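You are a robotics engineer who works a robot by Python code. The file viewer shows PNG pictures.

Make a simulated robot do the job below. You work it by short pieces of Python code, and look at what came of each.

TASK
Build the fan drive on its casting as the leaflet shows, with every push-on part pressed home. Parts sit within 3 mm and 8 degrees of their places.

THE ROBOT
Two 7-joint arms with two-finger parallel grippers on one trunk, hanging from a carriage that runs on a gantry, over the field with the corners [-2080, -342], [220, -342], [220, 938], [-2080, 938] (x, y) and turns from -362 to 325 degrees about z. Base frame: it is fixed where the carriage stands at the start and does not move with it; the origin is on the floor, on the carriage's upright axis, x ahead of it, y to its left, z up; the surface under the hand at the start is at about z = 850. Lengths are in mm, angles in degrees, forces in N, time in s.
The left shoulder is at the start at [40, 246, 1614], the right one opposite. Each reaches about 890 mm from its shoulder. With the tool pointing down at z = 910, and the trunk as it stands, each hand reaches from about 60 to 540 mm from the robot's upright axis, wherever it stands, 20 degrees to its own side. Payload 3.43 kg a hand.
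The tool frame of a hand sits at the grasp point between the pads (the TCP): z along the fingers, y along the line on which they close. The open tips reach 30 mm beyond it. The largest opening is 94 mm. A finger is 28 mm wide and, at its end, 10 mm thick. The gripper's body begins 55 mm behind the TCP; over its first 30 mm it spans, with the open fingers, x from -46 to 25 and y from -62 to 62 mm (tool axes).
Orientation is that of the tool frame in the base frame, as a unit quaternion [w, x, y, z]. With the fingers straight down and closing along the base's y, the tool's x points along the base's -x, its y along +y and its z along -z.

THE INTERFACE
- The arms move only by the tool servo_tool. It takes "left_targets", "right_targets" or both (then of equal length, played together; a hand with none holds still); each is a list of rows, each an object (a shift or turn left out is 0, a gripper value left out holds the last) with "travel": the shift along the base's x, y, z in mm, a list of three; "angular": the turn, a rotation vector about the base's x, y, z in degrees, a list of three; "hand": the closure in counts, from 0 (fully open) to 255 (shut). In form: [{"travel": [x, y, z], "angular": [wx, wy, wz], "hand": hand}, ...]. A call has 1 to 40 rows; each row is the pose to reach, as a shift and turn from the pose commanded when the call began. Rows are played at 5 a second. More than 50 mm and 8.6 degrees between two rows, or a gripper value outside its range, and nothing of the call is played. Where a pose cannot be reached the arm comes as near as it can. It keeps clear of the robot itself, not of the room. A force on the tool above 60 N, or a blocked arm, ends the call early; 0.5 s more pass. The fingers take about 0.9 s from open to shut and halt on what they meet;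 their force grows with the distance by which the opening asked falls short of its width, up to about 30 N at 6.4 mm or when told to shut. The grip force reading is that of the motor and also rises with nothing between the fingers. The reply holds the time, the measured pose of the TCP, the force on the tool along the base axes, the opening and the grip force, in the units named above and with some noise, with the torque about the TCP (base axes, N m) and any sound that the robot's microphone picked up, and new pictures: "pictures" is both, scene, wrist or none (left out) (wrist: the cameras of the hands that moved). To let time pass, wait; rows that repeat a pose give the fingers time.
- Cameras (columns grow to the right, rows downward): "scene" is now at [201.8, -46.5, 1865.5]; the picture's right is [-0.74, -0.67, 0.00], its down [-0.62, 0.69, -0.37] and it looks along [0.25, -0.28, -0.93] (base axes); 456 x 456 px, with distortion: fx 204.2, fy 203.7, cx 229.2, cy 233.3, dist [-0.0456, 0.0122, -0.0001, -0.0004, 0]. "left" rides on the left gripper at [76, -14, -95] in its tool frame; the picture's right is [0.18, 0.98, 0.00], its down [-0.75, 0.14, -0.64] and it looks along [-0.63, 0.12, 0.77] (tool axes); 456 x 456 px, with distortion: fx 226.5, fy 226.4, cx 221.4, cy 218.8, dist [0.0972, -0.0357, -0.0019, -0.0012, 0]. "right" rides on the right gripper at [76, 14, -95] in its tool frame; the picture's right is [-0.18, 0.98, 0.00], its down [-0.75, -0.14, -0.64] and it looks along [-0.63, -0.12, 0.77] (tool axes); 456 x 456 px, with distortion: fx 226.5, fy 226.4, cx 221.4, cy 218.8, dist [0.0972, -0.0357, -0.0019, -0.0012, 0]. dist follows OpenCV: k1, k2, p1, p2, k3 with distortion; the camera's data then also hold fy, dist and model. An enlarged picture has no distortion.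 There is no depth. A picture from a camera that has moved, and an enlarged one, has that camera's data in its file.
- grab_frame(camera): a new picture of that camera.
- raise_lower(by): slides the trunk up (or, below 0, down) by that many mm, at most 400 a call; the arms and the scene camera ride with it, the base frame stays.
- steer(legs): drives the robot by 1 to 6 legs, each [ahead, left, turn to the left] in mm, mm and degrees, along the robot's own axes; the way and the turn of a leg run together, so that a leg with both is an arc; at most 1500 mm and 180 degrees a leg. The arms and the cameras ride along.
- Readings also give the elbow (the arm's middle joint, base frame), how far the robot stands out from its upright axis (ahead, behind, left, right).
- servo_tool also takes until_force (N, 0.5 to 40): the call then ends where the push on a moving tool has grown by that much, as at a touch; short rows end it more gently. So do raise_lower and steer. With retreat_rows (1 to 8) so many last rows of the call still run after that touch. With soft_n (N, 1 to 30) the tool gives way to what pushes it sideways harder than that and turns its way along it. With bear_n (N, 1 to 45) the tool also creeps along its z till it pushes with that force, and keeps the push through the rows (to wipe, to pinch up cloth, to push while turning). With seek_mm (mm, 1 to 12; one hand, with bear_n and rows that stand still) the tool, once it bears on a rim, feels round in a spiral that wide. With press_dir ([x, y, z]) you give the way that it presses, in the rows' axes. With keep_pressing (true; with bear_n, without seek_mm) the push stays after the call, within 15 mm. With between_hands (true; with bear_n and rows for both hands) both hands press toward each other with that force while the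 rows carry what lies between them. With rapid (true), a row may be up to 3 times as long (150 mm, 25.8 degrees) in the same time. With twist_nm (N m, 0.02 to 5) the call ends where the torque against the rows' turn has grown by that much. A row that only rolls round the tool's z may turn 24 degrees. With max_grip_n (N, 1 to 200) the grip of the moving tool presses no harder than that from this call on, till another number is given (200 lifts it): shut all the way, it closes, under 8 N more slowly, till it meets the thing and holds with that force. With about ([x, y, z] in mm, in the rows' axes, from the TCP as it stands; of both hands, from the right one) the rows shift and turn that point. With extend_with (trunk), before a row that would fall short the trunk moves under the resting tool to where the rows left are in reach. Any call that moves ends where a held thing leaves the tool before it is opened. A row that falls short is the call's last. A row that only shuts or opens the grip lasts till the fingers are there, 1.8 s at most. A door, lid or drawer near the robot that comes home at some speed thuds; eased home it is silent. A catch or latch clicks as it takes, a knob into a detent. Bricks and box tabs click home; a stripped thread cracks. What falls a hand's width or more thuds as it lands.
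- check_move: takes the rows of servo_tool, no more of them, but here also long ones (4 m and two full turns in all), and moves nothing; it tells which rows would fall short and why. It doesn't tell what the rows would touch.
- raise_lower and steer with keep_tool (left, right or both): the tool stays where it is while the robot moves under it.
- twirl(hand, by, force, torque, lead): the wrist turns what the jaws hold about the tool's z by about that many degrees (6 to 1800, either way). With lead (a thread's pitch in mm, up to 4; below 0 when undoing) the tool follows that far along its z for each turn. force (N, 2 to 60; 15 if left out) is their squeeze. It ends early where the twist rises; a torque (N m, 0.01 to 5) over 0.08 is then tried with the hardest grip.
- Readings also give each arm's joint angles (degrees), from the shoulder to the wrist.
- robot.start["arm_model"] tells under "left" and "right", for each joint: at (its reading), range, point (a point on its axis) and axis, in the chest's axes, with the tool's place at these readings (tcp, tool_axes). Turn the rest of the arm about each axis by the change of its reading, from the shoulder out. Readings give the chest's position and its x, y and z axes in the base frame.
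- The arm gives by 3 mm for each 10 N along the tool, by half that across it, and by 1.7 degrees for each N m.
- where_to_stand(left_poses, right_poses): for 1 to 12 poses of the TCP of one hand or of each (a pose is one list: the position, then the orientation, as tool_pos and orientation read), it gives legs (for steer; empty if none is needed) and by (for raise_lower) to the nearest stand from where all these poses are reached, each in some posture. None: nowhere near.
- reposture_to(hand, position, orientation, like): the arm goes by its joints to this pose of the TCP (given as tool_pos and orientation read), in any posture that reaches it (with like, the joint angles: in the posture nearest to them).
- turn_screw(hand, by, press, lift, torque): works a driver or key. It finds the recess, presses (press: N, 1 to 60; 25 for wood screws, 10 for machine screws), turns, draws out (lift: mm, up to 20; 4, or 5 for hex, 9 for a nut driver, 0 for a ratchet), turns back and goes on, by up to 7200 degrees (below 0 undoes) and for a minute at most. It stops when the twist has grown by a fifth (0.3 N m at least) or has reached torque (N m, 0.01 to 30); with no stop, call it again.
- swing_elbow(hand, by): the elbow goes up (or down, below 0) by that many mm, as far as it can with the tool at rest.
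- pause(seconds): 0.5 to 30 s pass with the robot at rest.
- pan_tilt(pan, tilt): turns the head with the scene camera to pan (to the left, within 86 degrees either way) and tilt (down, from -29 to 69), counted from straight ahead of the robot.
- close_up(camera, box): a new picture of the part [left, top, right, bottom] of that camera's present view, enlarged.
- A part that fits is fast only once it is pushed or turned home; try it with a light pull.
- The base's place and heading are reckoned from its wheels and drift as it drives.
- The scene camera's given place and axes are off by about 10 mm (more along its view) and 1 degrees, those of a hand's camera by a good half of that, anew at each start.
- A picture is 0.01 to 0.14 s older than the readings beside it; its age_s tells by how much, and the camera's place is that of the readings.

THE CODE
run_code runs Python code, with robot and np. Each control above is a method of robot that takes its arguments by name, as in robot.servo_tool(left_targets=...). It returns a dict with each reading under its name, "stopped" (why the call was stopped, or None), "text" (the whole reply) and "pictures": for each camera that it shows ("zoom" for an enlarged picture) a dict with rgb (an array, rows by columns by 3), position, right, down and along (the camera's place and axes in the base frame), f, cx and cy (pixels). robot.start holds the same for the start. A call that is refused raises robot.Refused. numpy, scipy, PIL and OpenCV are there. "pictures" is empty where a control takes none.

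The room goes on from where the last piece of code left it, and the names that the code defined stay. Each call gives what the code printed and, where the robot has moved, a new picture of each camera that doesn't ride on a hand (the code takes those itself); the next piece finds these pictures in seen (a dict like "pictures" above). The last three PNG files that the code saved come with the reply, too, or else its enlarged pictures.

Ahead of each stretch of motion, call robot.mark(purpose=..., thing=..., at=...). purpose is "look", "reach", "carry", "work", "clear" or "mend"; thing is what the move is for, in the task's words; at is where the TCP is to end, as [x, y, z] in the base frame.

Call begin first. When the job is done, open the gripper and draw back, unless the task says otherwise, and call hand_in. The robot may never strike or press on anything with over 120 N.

Request:
begin()

```text
The code runs in /workdir/runs/start0.
time_s: 0.0
left_tool_pos: [462.4, -17.4, 1094.7]
left_orientation: [0.0, 0.0, 1.0, 0.0]
left_ft_force: [0.2, 0.3, 0.7]
left_torque: [-0.01, 0.01, 0.01]
left_width: 93.7
left_grip_force: 0.2
left_joint angles: [15.9, -9.5, -29.4, 73.6, -6.9, -92.1, 37.6]
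left_elbow: [156.2, 177.1, 1301.0]
right_tool_pos: [291.2, -262.7, 1149.6]
right_orientation: [0.0, 0.0, 1.0, 0.0]
right_ft_force: [0.2, -0.3, 0.7]
right_torque: [-0.01, 0.02, -0.01]
right_width: 93.9
right_grip_force: 0.1
right_joint angles: [-23.6, 4.1, -2.1, 126.2, 13.2, -102.8, -9.3]
right_elbow: [-66.8, -268.4, 1291.8]
trunk travel left (down, up): [-767.0, 14.0]
robot x, y, heading: [-1.4, 1.1, -0.1]
stands out: [517.0, 129.0, 312.0, 324.0]
chest position: [0.1, 0.9, 1613.9]
chest axes: [[1.0, 0.0, 0.0], [0.0, 1.0, 0.0], [0.0, 0.0, 1.0]]
head pan, tilt: [-48.1, 68.0]
at 0 s; pictures: scene
```

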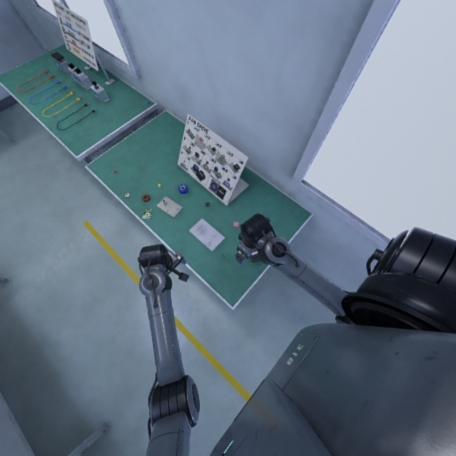

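```python
from PIL import Image
import cv2, json
print({k:v for k,v in robot.start.items() if k not in('pictures','text')})
def save(p,name,scale=1):
    im=Image.fromarray(p['rgb'])
    if scale!=1: im=im.resize((int(im.width*scale),int(im.height*scale)),Image.LANCZOS)
    im.save(name)
r=robot.close_up(camera='scene',box=[170,110,260,200]); z1=r['pictures']['zoom']; print({k:v for k,v in z1.items() if k!='rgb'}, z1['rgb'].shape)
save(z1,'a.png',2)
r=robot.close_up(camera='scene',box=[105,155,195,245]); z2=r['pictures']['zoom']; save(z2,'b.png',2)
r=robot.close_up(camera='scene',box=[170,185,260,275]); z3=r['pictures']['zoom']; save(z3,'c.png',2)
```

```text
{'stopped': None, 'time_s': 0.0, 'left_tool_pos': [462.4, -17.4, 1094.7], 'left_orientation': [0.0, 0.0, 1.0, 0.0], 'left_ft_force': [0.2, 0.3, 0.7], 'left_torque': [-0.01, 0.01, 0.01], 'left_width': 93.7, 'left_grip_force': 0.2, 'left_joint angles': [15.9, -9.5, -29.4, 73.6, -6.9, -92.1, 37.6], 'left_elbow': [156.2, 177.1, 1301.0], 'right_tool_pos': [291.2, -262.7, 1149.6], 'right_orientation': [0.0, 0.0, 1.0, 0.0], 'right_ft_force': [0.2, -0.3, 0.7], 'right_torque': [-0.01, 0.02, -0.01], 'right_width': 93.9, 'right_grip_force': 0.1, 'right_joint angles': [-23.6, 4.1, -2.1, 126.2, 13.2, -102.8, -9.3], 'right_elbow': [-66.8, -268.4, 1291.8], 'trunk travel left (down, up)': [-767.0, 14.0], 'robot x, y, heading': [-1.4, 1.1, -0.1], 'stands out': [517.0, 129.0, 312.0, 324.0], 'chest position': [0.1, 0.9, 1613.9], 'chest axes': [[1.0, 0.0, 0.0], [0.0, 1.0, 0.0], [0.0, 0.0, 1.0]], 'head pan, tilt': [-48.1, 68.0], 'arm_model': {'left': {'at': [15.89, -9.52, -29.36, 73.61, -6.86, -92.08, 37.58], 'range': [[-66.0, 170.0], [-23.0, 147.0], [-147.0, 147.0], [2.0, 144.0], [-84.0, 84.0], [-115.0, 115.0], [-172.0, 172.0]], 'point':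 [[40.0, 173.2, 0.0], [40.0, 246.2, 0.0], [67.4, 229.4, -96.4], [157.0, 175.1, -311.5], [401.1, 29.9, -332.5], [463.0, -17.8, -329.7], [463.0, -17.8, -384.7]], 'axis': [[0.0, -1.0, 0.0], [0.9618, 0.0, 0.2738], [-0.27, 0.1653, 0.9486], [-0.511, -0.8596, 0.0043], [-0.0287, 0.0221, 0.9993], [-0.6099, -0.7925, 0.0], [0.0, 0.0, 1.0]], 'slides': [False, False, False, False, False, False, False], 'tcp': [463.0, -17.8, -519.7], 'tool_axes': [[-1.0, 0.0001, 0.0], [0.0001, 1.0, 0.0], [0.0, 0.0, -1.0]]}, 'right': {'at': [-23.57, 4.07, -2.08, 126.22, 13.16, -102.82, -9.3], 'range': [[-66.0, 170.0], [-23.0, 147.0], [-147.0, 147.0], [2.0, 144.0], [-84.0, 84.0], [-115.0, 115.0], [-172.0, 172.0]], 'point': [[40.0, -173.2, 0.0], [40.0, -246.2, 0.0], [-0.5, -253.4, -92.9], [-66.5, -269.1, -322.3], [216.0, -250.1, -291.7], [291.2, -262.4, -274.3], [291.2, -262.4, -329.3]], 'axis': [[0.0, -1.0, 0.0], [-0.9166, 0.0, 0.3998], [-0.3988, -0.071, -0.9143], [0.0616, -0.9968, 0.0506], [0.2189, -0.0359, -0.9751], [-0.1617, -0.9868, 0.0001], [-0.0001, -0.0001, -1.0]], 'slides': [False, False, False, False, False, False, False], 'tcp': [291.2, -262.4, -464.3], 'tool_axes': [[-1.0, 0.0001, 0.0001], [0.0001, 1.0, -0.0001], [-0.0001, -0.0001, -1.0]]}}}
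{'position': array([ 201.8,  -46.5, 1865.5]), 'right': array([-0.7438, -0.6684,  0.    ]), 'down': array([-0.6197,  0.6897, -0.3746]), 'along': array([ 0.2504, -0.2786, -0.9272]), 'f': 1007.0, 'cx': 299.1, 'cy': 620.8, 'age_s': 0.037} (456, 456, 3)
at 0 s; pictures: a.png, b.png, c.png
```

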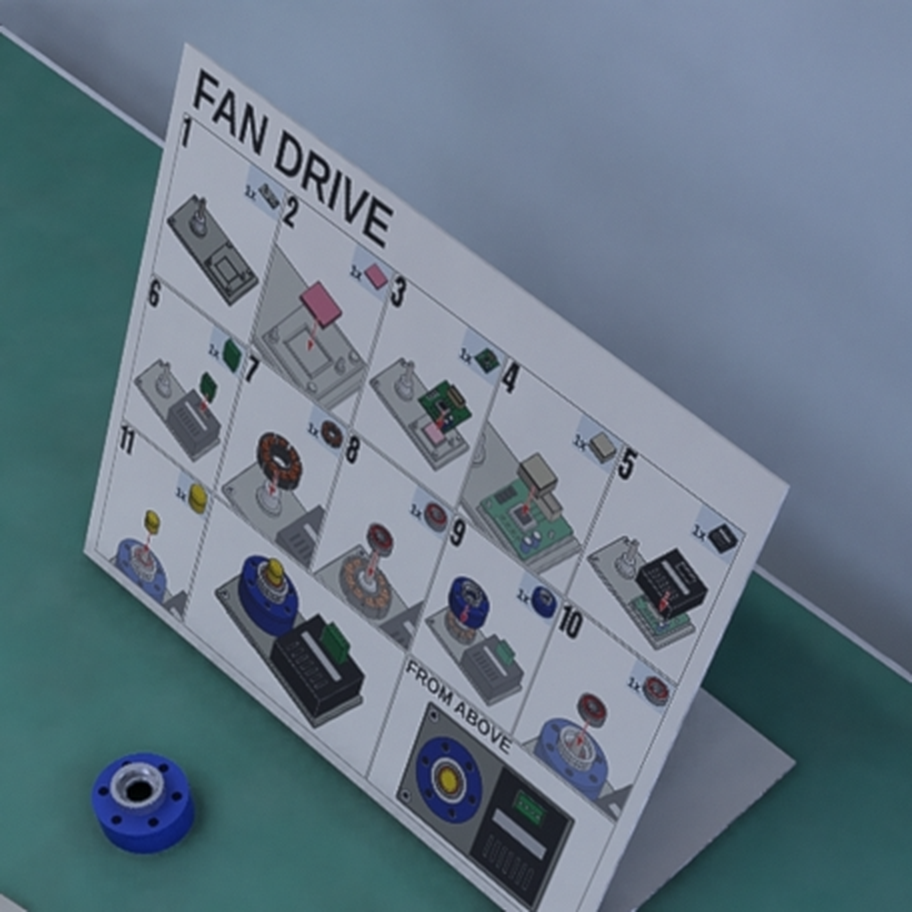

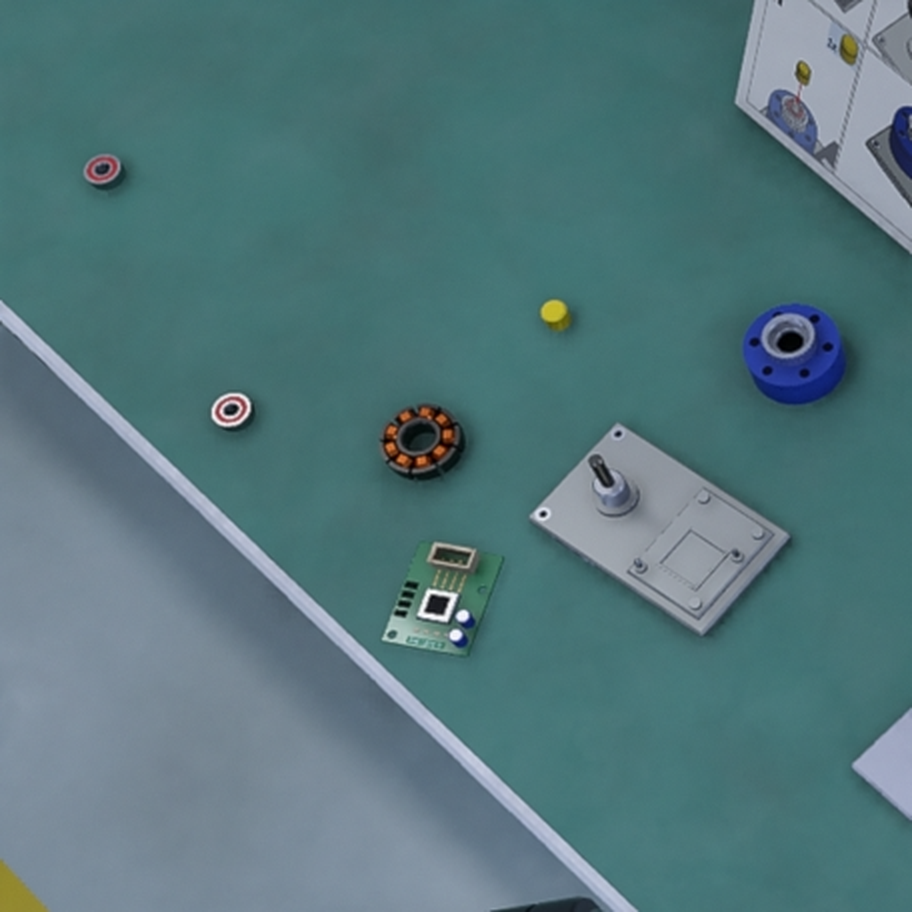

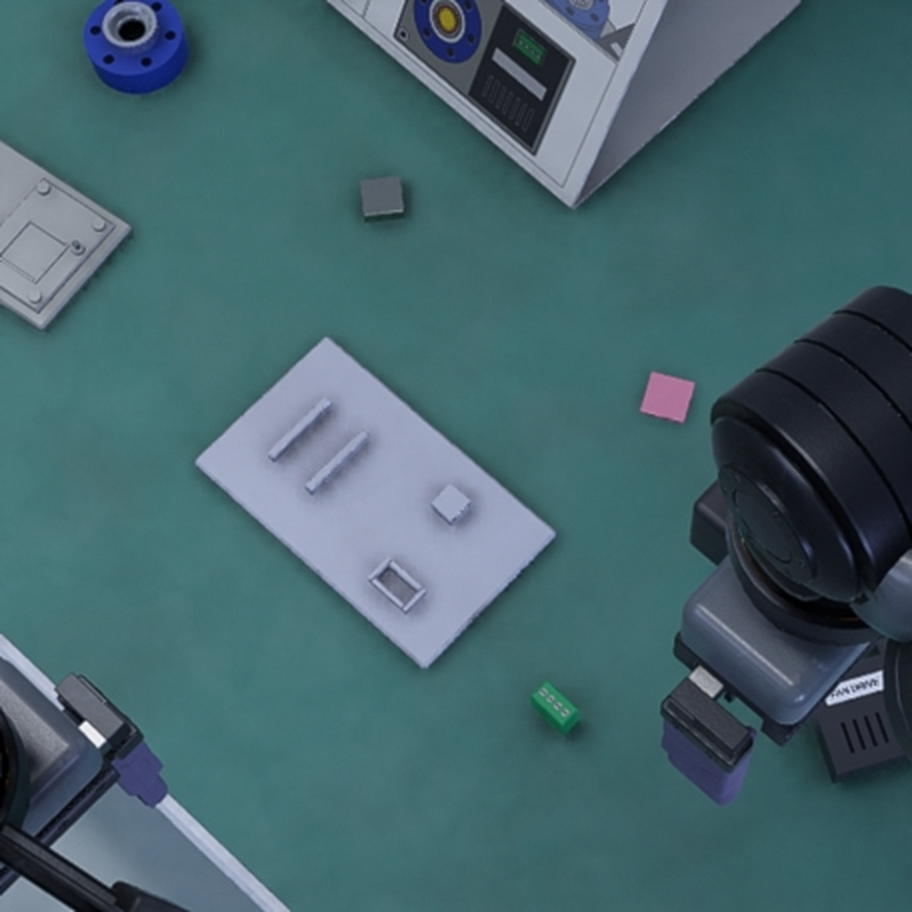

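```python
def zoom(cam,box):
    return robot.close_up(camera=cam,box=[float(b) for b in box])['pictures']['zoom']
za=zoom('scene',[180,118,225,163]); save(za,'a.png',2)
zb=zoom('scene',[205,138,250,183]); save(zb,'b.png',2)
L=robot.grab_frame(camera='left')['pictures']['left']; R=robot.grab_frame(camera='right')['pictures']['right']
print({k:v for k,v in L.items() if k!='rgb'});print({k:v for k,v in R.items() if k!='rgb'})
Image.fromarray(np.hstack([L['rgb'],R['rgb']])).resize((1824,912),Image.LANCZOS).save('c.png')
```

```text
{'position': array([ 387.3,  -32.5, 1188.9]), 'right': array([-1.839e-01,  9.829e-01,  6.000e-04]), 'down': array([0.7537, 0.1406, 0.642 ]), 'along': array([ 0.6309,  0.1185, -0.7667]), 'f': 226.5, 'cx': 221.4, 'cy': 218.8, 'fy': 226.4, 'dist': array([ 0.0972, -0.0357, -0.0019, -0.0012,  0.    ]), 'model': 'radial', 'age_s': 0.03}
{'position': array([ 214.9, -248.9, 1245.2]), 'right': array([1.846e-01, 9.828e-01, 4.000e-04]), 'down': array([ 0.7535, -0.1418,  0.6421]), 'along': array([ 0.6311, -0.1182, -0.7667]), 'f': 226.5, 'cx': 221.4, 'cy': 218.8, 'fy': 226.4, 'dist': array([ 0.0972, -0.0357, -0.0019, -0.0012,  0.    ]), 'model': 'radial', 'age_s': 0.027}
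at 0 s; pictures: a.png, b.png, c.png
```

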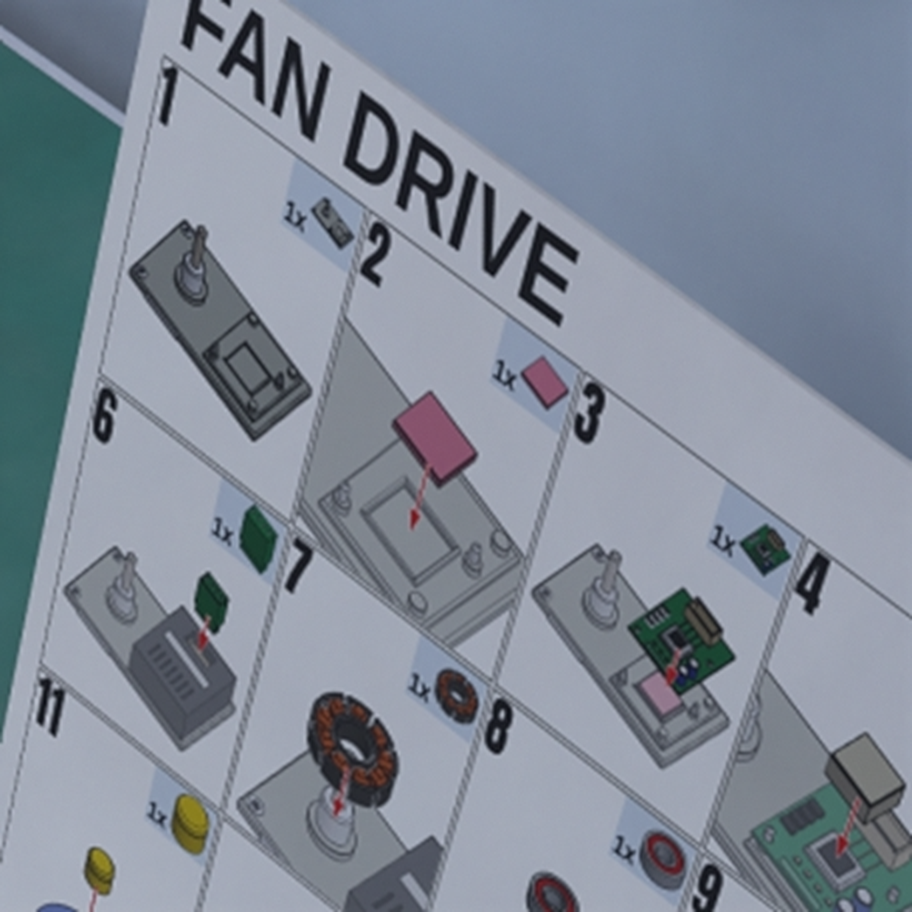

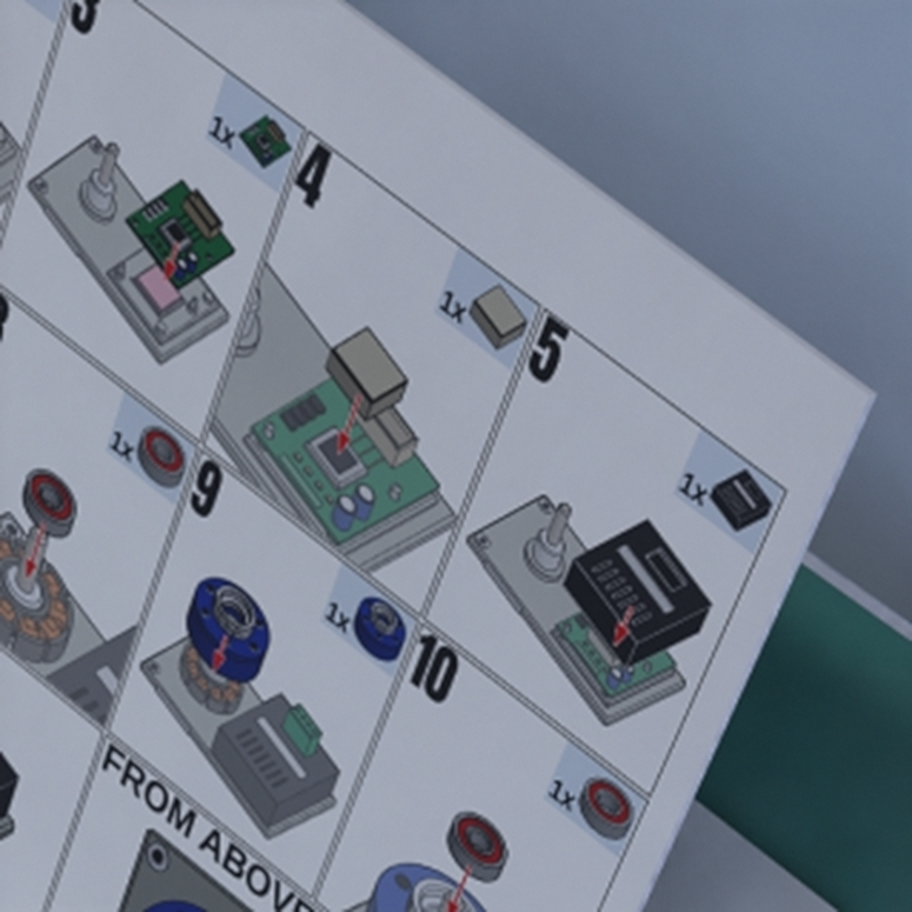

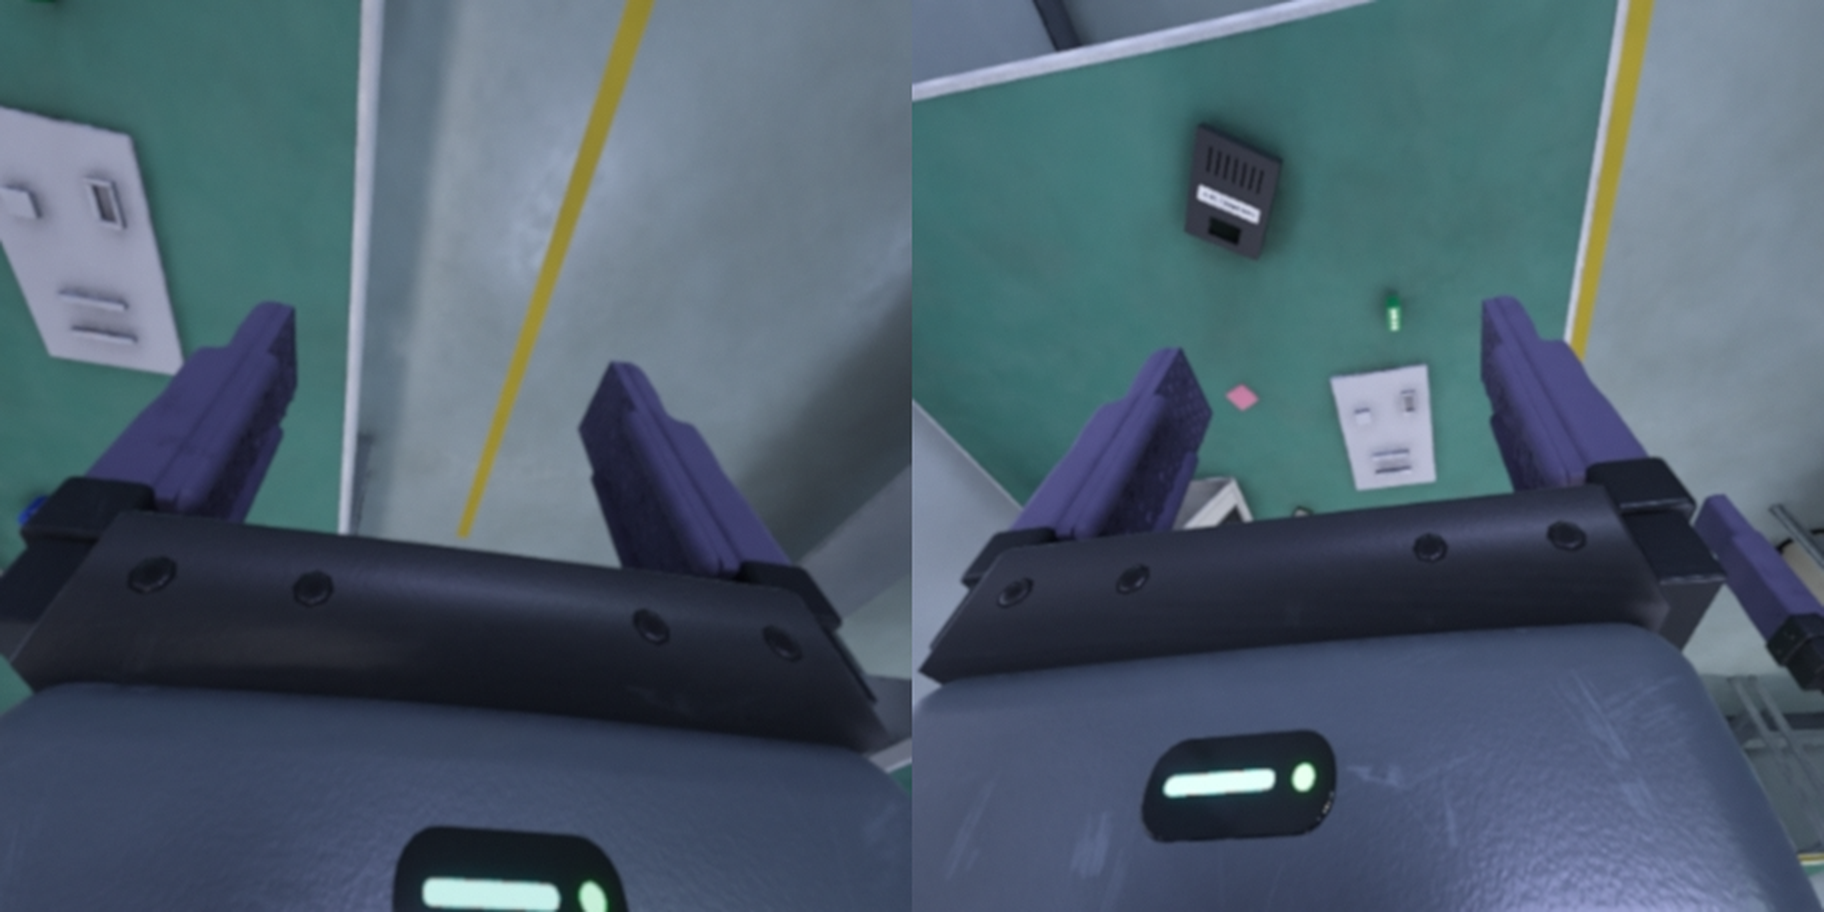

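```python
def cammat(p):
    R=np.array([p['right'],p['down'],p['along']],float)
    K=np.array([[p['f'],0,p['cx']],[0,p.get('fy',p['f']),p['cy']],[0,0,1]],float)
    d=np.array(p.get('dist',np.zeros(5)),float)
    return R,K,d,np.array(p['position'],float)
def proj(p,X):
    R,K,d,c=cammat(p); X=np.asarray(X,float); sh=X.shape[:-1]
    Y=(X.reshape(-1,3)-c)@R.T
    x=Y[:,0]/Y[:,2]; y=Y[:,1]/Y[:,2]; r2=x*x+y*y
    rad=1+d[0]*r2+d[1]*r2**2+d[4]*r2**3
    xd=x*rad+2*d[2]*x*y+d[3]*(r2+2*x*x); yd=y*rad+d[2]*(r2+2*y*y)+2*d[3]*x*y
    uv=np.stack([K[0,0]*xd+K[0,2],K[1,1]*yd+K[1,2]],-1)
    uv[Y[:,2]<=1]=-1e4
    return uv.reshape(sh+(2,))
def ray(p,u,v):
    R,K,d,c=cammat(p)
    n=cv2.undistortPoints(np.array([[[u,v]]],float),K,d)[0,0]
    w=R.T@np.array([n[0],n[1],1]); return c,w/np.linalg.norm(w)
def onz(p,u,v,z):
    c,w=ray(p,u,v); return c+w*(z-c[2])/w[2]
def tri(obs):
    A=np.zeros((3,3));b=np.zeros(3)
    for p,u,v in obs:
        c,w=ray(p,u,v); M=np.eye(3)-np.outer(w,w); A+=M;b+=M@c
    X=np.linalg.solve(A,b)
    res=[]
    for p,u,v in obs:
        c,w=ray(p,u,v); res.append(np.linalg.norm(np.cross(X-c,w)))
    return X,res
np.set_printoptions(precision=1,suppress=True)
def s2(u): return (u+0.5)/2-0.5
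items={'bearingA':(z2,103,168,857),'bearingB':(z2,232,409,857),'stator':(z2,421,437,862),'cap':(z2,554,311,862),'rotor':(z2,789,336,875),'pcb':(z2,443,598,852),'shaft':(z2,616,497,858),
'c1':(z2,617,424,856),'c2':(z2,791,536,856),'c3':(z2,702,631,856),'c4':(z2,529,517,856),'pocket':(z2,695,560,858),
'can':(z3,381,195,858),'pad':(z3,668,397,852),'plug':(z3,554,704,868),'cover':(z3,860,720,868),'t1':(z3,326,338,854),'t2':(z3,556,535,854),'t3':(z3,425,667,854),'t4':(z3,195,462,854),'leaf1':(z3,575,207,850),'leaf0':(z2,736,103,850)}
for k,(p,u,v,z) in items.items(): print(k,onz(p,s2(u),s2(v),z))
S0=robot.start['pictures']['scene']
for uv in [(234,308),(312,214),(166,111),(86,165)]: print(onz(S0,*uv,850))
print(onz(R,s2(1241-912),s2(397),852),onz(R,s2(1394-912),s2(318),868),onz(R,s2(1232-912),s2(192),868))
print(tri([(R,s2(1241-912),s2(397)),(z3,s2(668),s2(397))]))
```

```text
bearingA [1279.  -185.7  857. ]
bearingB [1079.1 -131.6  857. ]
stator [ 978.1 -192.6  862. ]
cap [ 987.4 -301.3  862. ]
rotor [ 861.8 -378.3  875. ]
pcb [ 893.9 -134.7  852. ]
shaft [ 866.7 -242.4  858. ]
c1 [ 904.5 -275.6  856. ]
c2 [ 774.5 -292.5  856. ]
c3 [ 767.3 -217.8  856. ]
c4 [ 895.1 -200.7  856. ]
pocket [ 802.5 -245.1  858. ]
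can [ 684.9 -399.8  858. ]
pad [ 484.4 -416.   852. ]
plug [ 410.7 -244.2  868. ]
cover [ 291.  -340.7  868. ]
t1 [ 646.6 -316.7  854. ]
t2 [ 475.  -315.8  854. ]
t3 [ 476.2 -217.3  854. ]
t4 [ 646.7 -217.6  854. ]
leaf1 [ 601.8 -470.3  850. ]
leaf0 [1031.2 -484.2  850. ]
[205.7 -84.6 850. ]
[ 208.1 -750.2  850. ]
[1458.4 -759.   850. ]
[1469.5  -91.7  850. ]
[ 461.5 -416.5  852. ] [ 395.8 -247.9  868. ] [ 278.5 -352.2  868. ]
(array([ 502.4, -442. ,  786.8]), [np.float64(2.136895496759245), np.float64(2.1368954967592217)])
at 0 s; pictures: none, as the robot has not moved
```

```python
from scipy.spatial.transform import Rotation as Rot
def quat(R): 
    q=Rot.from_matrix(R).as_quat(); return [float(q[3]),float(q[0]),float(q[1]),float(q[2])]
def rmat(q): return Rot.from_quat([q[1],q[2],q[3],q[0]]).as_matrix()
RD=rmat([0,0,1,0])
def Rz(a): return Rot.from_euler('z',a,degrees=True).as_matrix()
def down(yaw): return Rz(yaw)@RD
for name,p in [('bA',[1279,-186,885]),('bB',[1079,-131,885]),('shaft',[866,-242,900]),('pad',[470,-416,885]),('cover',[285,-345,885])]:
    for h in ('left','right'):
        for yaw in (0,-90):
            try:
                r=robot.where_to_stand(**{h+'_poses':[p+quat(down(yaw))]})
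                print(name,h,yaw,r['text'].replace('\n',' | '))
            except Exception as e: print(name,h,e)
```

```text
bA left 0 legs: None | by: None
bA left -90 legs: None | by: None
bA right 0 legs: None | by: None
bA right -90 legs: None | by: None
bB left 0 legs: [[220.2, -339.2, 0.0], [0.0, 0.0, -60.0]] | by: -500.0
bB left -90 legs: [[220.2, -339.2, 0.0], [0.0, 0.0, -60.0]] | by: -500.0
bB right 0 legs: [[220.2, 75.0, 0.0], [0.0, 0.0, 60.0]] | by: -500.0
bB right -90 legs: [[220.2, 75.0, 0.0], [0.0, 0.0, 60.0]] | by: -500.0
shaft left 0 legs: [[220.2, -339.2, 0.0], [0.0, 0.0, -15.0]] | by: -500.0
shaft left -90 legs: [[220.2, -339.2, 0.0], [0.0, 0.0, -15.0]] | by: -500.0
shaft right 0 legs: [[220.2, 75.0, 0.0], [0.0, 0.0, 15.0]] | by: -400.0
shaft right -90 legs: [[220.2, 75.0, 0.0], [0.0, 0.0, 15.0]] | by: -400.0
pad left 0 legs: [[150.0, -339.2, 0.0]] | by: -200.0
pad left -90 legs: [[75.0, -300.0, 0.0]] | by: -300.0
pad right 0 legs: [] | by: -300.0
pad right -90 legs: [] | by: -300.0
cover left 0 legs: [[0.0, -225.0, 0.0]] | by: -200.0
cover left -90 legs: [[0.0, -225.0, 0.0]] | by: -200.0
cover right 0 legs: [] | by: -100.0
cover right -90 legs: [] | by: -100.0
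at 0 s; pictures: scene
```

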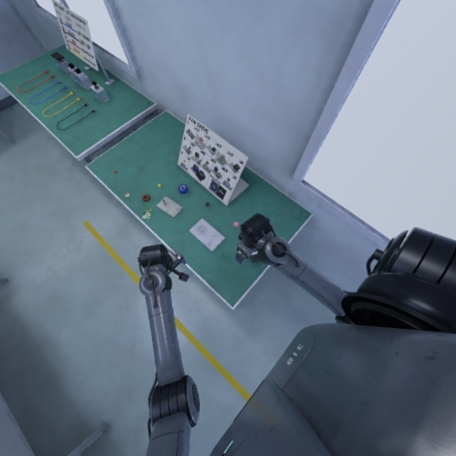

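```python
Lz=zoom('left',[0,40,150,190]); save(Lz,'a.png',2)
Rz1=zoom('right',[140,130,280,270]); save(Rz1,'b.png',2)
Rz2=zoom('right',[120,55,200,135]); save(Rz2,'c.png',2)
```

```text
at 0 s; pictures: a.png, b.png, c.png
```

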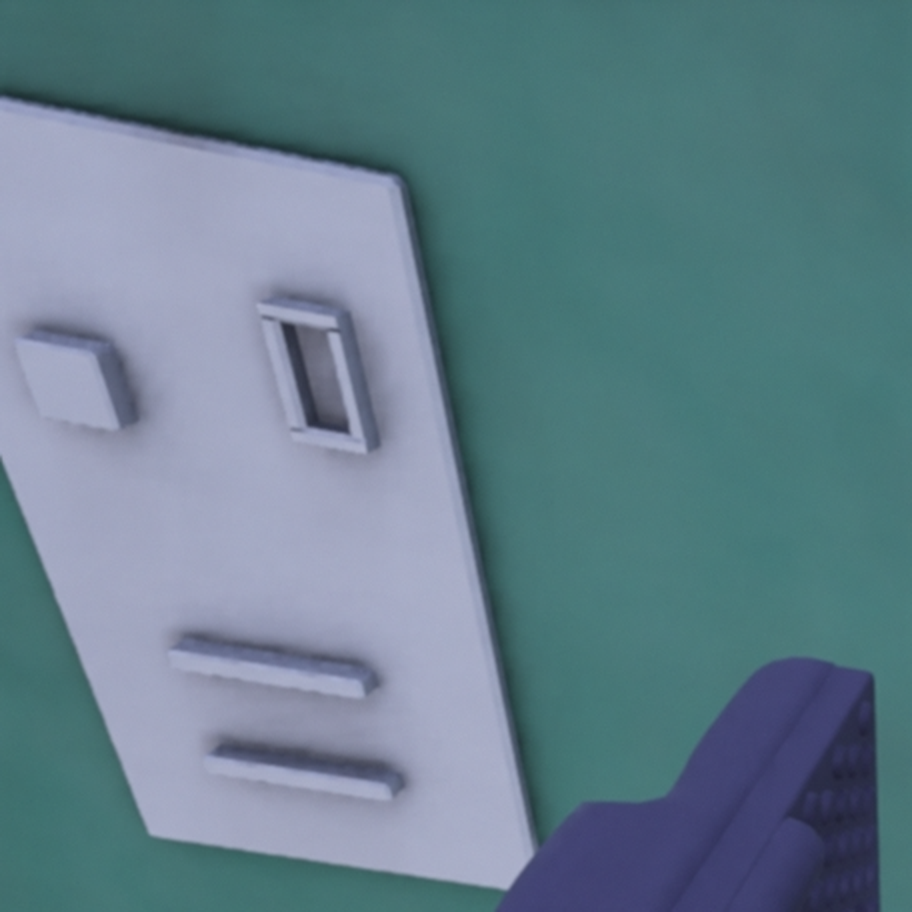

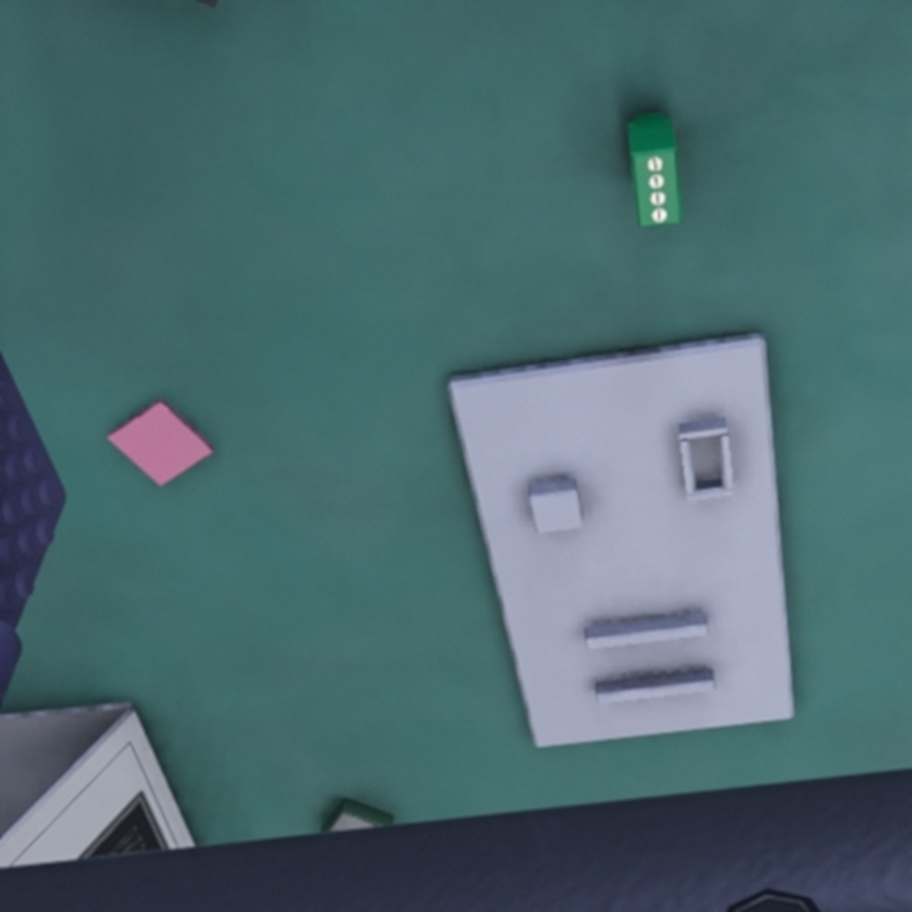

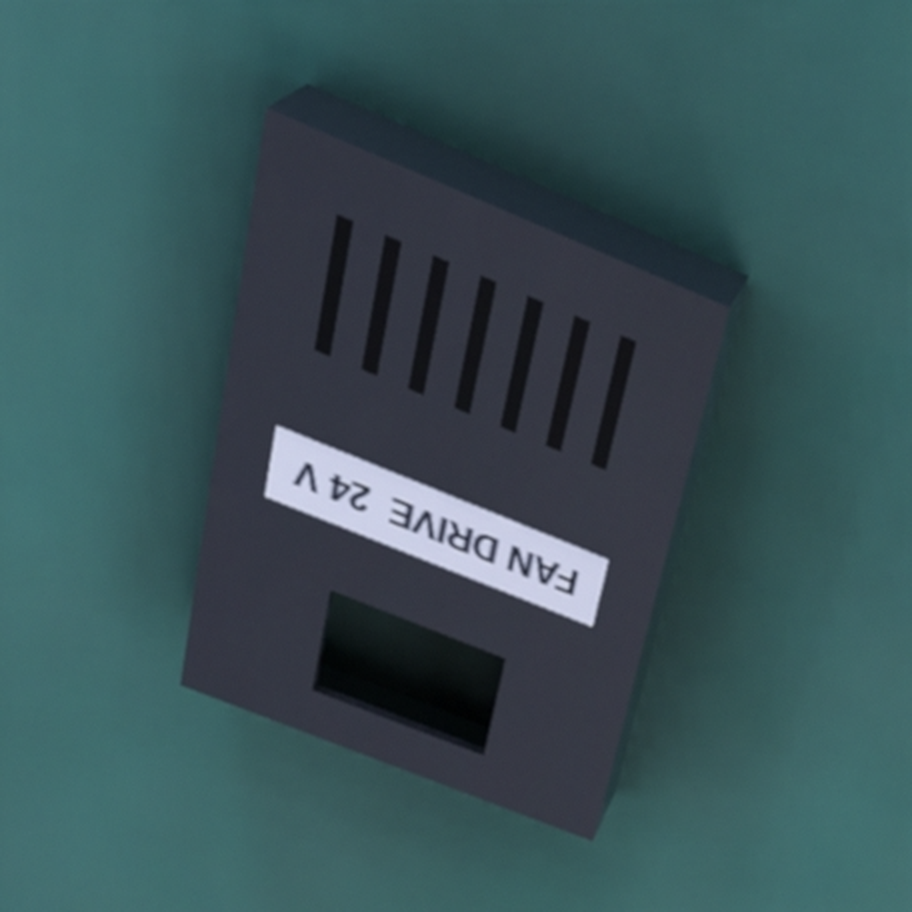

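```python
def o(p,u,v): return (p,s2(u),s2(v))
T3=[o(Lz,395,183),o(Rz1,763,340),o(z3,425,665)]
T1=[o(Lz,149,834),o(Rz1,537,746),o(z3,326,338)]
for T in (T3,T1):
    print(tri(T[:2]),tri(T), [onz(*t,854) for t in T])
for uv in [(450,386),(763,340),(793,716),(537,746)]: print(onz(*o(Rz1,*uv),854))
for uv in [(161,402),(213,451),(161,486),(108,438)]: print('pad',onz(*o(Rz1,*uv),852))
for uv in [(267,110),(731,307),(594,840),(181,684)]: print('cover',onz(*o(Rz2,*uv),870))
for uv in [(309,85),(749,277)]: print('coverb',onz(*o(Rz2,*uv),850))
zc=zoom('scene',[176,148,221,193]); save(zc,'a.png',2)
zd=zoom('scene',[198,165,243,210]); save(zd,'b.png',2)
ze=zoom('scene',[138,185,183,230]); save(ze,'c.png',2)
```

```text
(array([ 474.1, -220.8,  828.9]), [np.float64(0.13162309238750106), np.float64(0.13162309238736036)]) (array([ 478.6, -221.9,  826. ]), [np.float64(3.8311919986572716), np.float64(2.4760180103312286), np.float64(5.840576150752725)]) [array([ 467.9, -207.6,  854. ]), array([ 458.6, -222.6,  854. ]), array([ 477., -218.,  854.])]
(array([ 656.8, -328.9,  821.8]), [np.float64(2.575934634674961), np.float64(2.575934634675052)]) (array([ 659.2, -328.2,  820.5]), [np.float64(3.1058017404584803), np.float64(3.145498620604977), np.float64(3.310869082037024)]) [array([ 635.9, -304.9,  854. ]), array([ 620. , -321.8,  854. ]), array([ 646.6, -316.7,  854. ])]
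[ 457.1 -319.1  854. ]
[ 458.6 -222.6  854. ]
[ 621.8 -225.4  854. ]
[ 620.  -321.8  854. ]
pad [ 447.4 -409.7  852. ]
pad [ 468.3 -399.7  852. ]
pad [ 478.5 -420.8  852. ]
pad [ 457.3 -431.   852. ]
cover [ 238.4 -360.3  870. ]
cover [ 268.5 -311.9  870. ]
cover [ 328.  -349.3  870. ]
cover [ 297.8 -397.5  870. ]
coverb [ 238.2 -360.1  850. ]
coverb [ 268.5 -312.   850. ]
at 0 s; pictures: a.png, b.png, c.png
```

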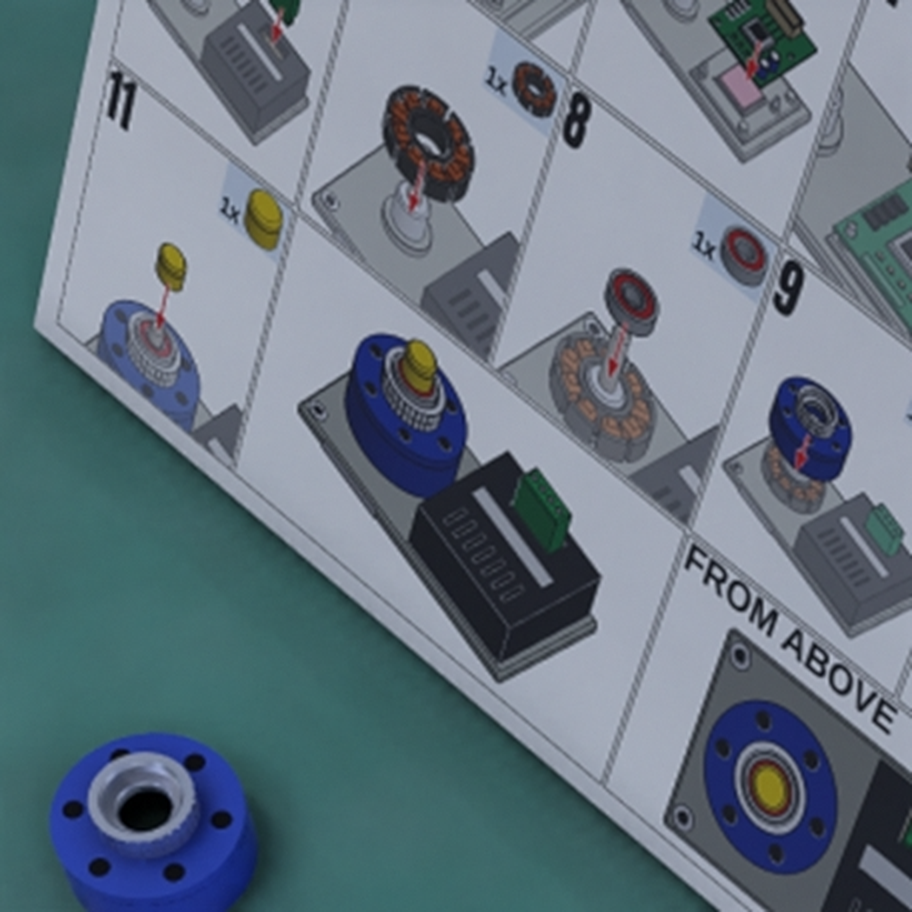

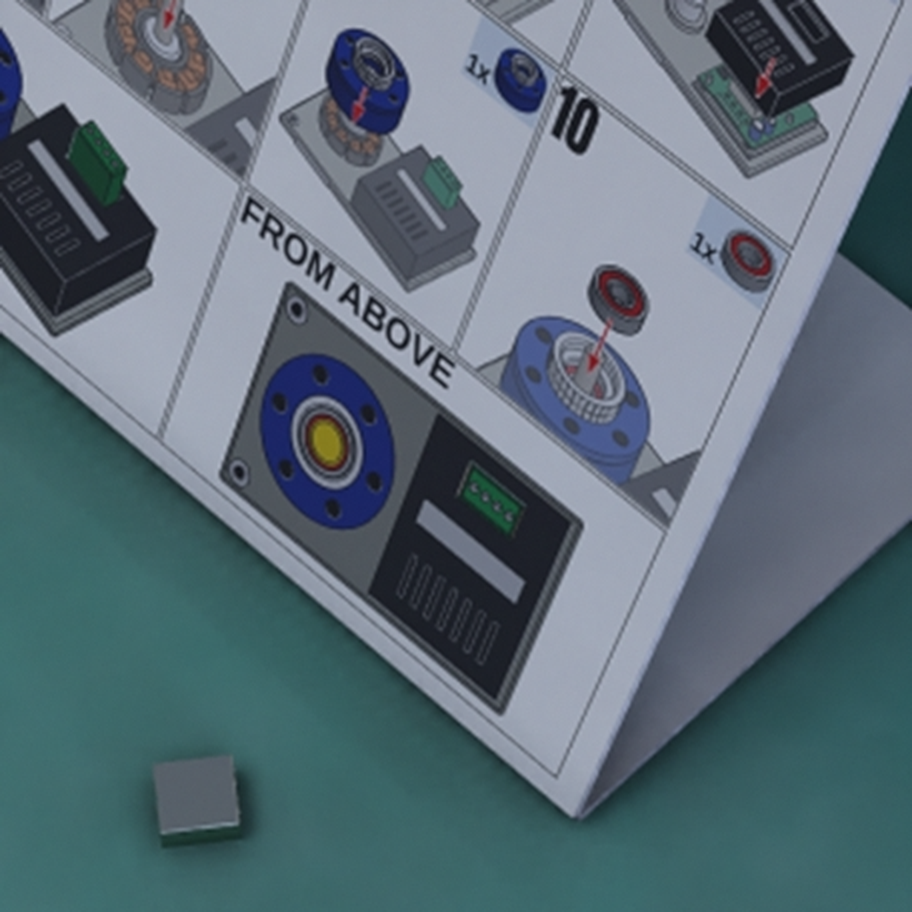

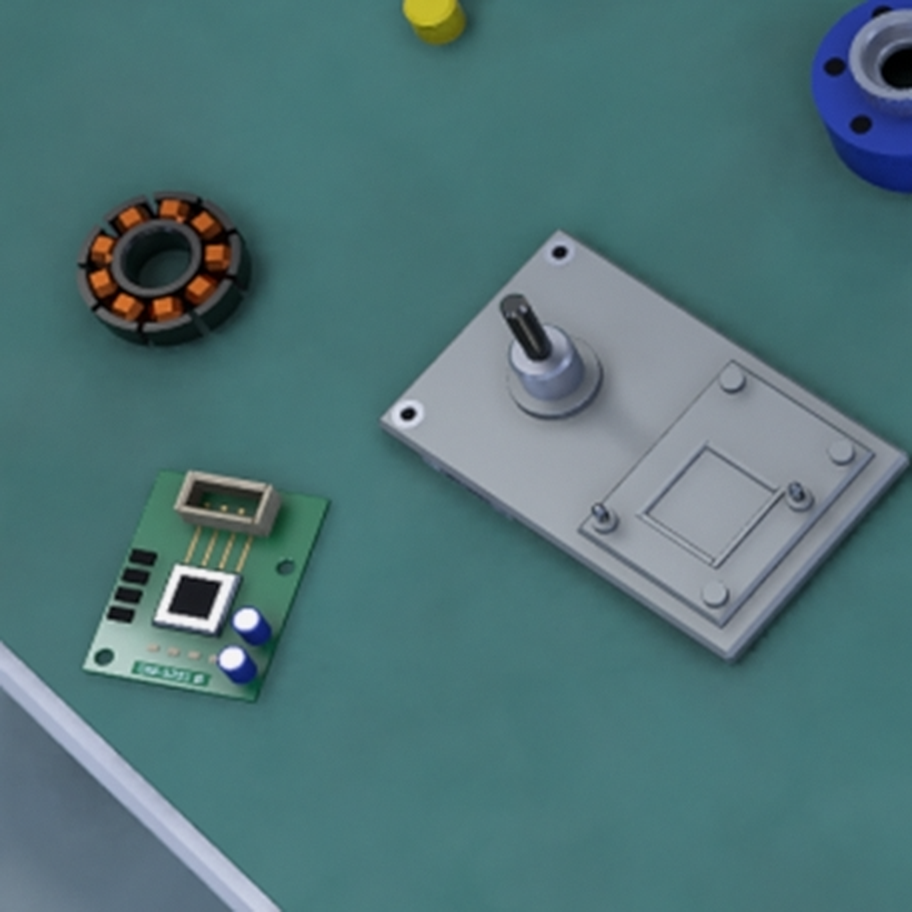

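```python
from PIL import ImageDraw
def ortho(p,c,z,half=60,yaw=0,px=900,grid=10):
    # picture right = heading yaw, up = yaw+90
    s=np.linspace(-half,half,px); U,V=np.meshgrid(s,-s)
    e1=Rz(yaw)[:,0]; e2=Rz(yaw)[:,1]
    X=np.array([c[0],c[1],z])+U[...,None]*e1+V[...,None]*e2
    uv=proj(p,X).astype(np.float32)
    im=cv2.remap(p['rgb'],uv[...,0],uv[...,1],cv2.INTER_CUBIC)
    if grid:
        I=Image.fromarray(im); d=ImageDraw.Draw(I,'RGBA')
        for g in np.arange(-(half//grid)*grid,half+.1,grid):
            q=(g+half)/(2*half)*(px-1)
            d.line([q,0,q,px],fill=(255,255,0,110 if g==0 else 45)); d.line([0,px-1-q,px,px-1-q],fill=(255,255,0,110 if g==0 else 45))
            d.text((q+2,2),'%g'%g,fill=(255,255,0,255)); d.text((2,px-1-q),'%g'%g,fill=(255,255,0,255))
        im=np.array(I)
    return im
ZT=824
cs=np.array([onz(*o(ze,*uv),ZT+6) for uv in [(558,230),(908,456),(732,652),(381,417)]]); print(cs,cs.mean(0))
Image.fromarray(ortho(ze,cs.mean(0),ZT+8,75,187)).save('a.png')
pc=np.array([onz(*o(ze,*uv),ZT+2) for uv in [(160,471),(330,499),(256,700),(83,667)]]); print(pc,pc.mean(0))
d=pc[1]-pc[0]+pc[2]-pc[3]; print(np.degrees(np.arctan2(d[1],d[0])))
Image.fromarray(ortho(ze,pc.mean(0),ZT+2,45,np.degrees(np.arctan2(d[1],d[0])))).save('b.png')
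for k,(p,u,v,z) in items.items(): print(k,onz(p,s2(u),s2(v),z-26))
AM=robot.start['arm_model']
def fk(hand,q):
    m=AM[hand]; Rm=np.eye(3); t=np.zeros(3); pts=[]
    for i in range(7):
        a=np.array(m['axis'][i]);a=a/np.linalg.norm(a); p=np.array(m['point'][i])
        pts.append(Rm@p+t)
        Ri=Rot.from_rotvec(a*np.radians(q[i]-m['at'][i])).as_matrix()
        t=Rm@(p-Ri@p)+t; Rm=Rm@Ri
    return Rm@np.array(m['tcp'])+t, Rm@np.array(m['tool_axes']).T, np.array(pts)
print(fk('right',[0,0,0,2,0,0,0]))
```

```text
[[ 922.7 -282.2  830. ]
 [ 789.5 -299.3  830. ]
 [ 780.4 -222.4  830. ]
 [ 913.1 -205.6  830. ]] [ 851.4 -252.4  830. ]
[[ 949.8 -151.6  826. ]
 [ 906.  -178.6  826. ]
 [ 871.8 -122.5  826. ]
 [ 916.5  -96.3  826. ]] [ 911.  -137.2  826. ]
-149.00859902730073
bearingA [1306.8 -189.3  831. ]
bearingB [1101.7 -133.8  831. ]
stator [ 998.2 -196.4  836. ]
cap [1007.7 -307.9  836. ]
rotor [ 879.1 -387.   849. ]
pcb [ 911.6 -137.   826. ]
shaft [ 883.8 -247.4  832. ]
c1 [ 922.6 -281.5  830. ]
c2 [ 789.3 -298.8  830. ]
c3 [ 781.9 -222.2  830. ]
c4 [ 913.  -204.7  830. ]
pocket [ 818.  -250.2  832. ]
can [ 697.4 -408.9  832. ]
pad [ 491.6 -425.5  826. ]
plug [ 416.2 -249.4  842. ]
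cover [ 293.3 -348.4  842. ]
t1 [ 658.  -323.7  828. ]
t2 [ 482.1 -322.7  828. ]
t3 [ 483.3 -221.6  828. ]
t4 [ 658.1 -222.   828. ]
leaf1 [ 612.  -481.2  824. ]
leaf0 [1052.4 -495.4  824. ]
(array([  59.3, -246.2, -890.7]), array([[-1.,  0.,  0.],
       [ 0.,  1., -0.],
       [-0., -0., -1.]]), array([[  40. , -173.2,    0. ],
       [  40. , -246.2,    0. ],
       [  40. , -246.2, -101.6],
       [  71.3, -246.2, -338.8],
       [  49.9, -246.2, -622.8],
       [  52.7, -246.2, -700.9],
       [  54.6, -246.2, -755.8]]))
at 0 s; pictures: a.png, b.png
```

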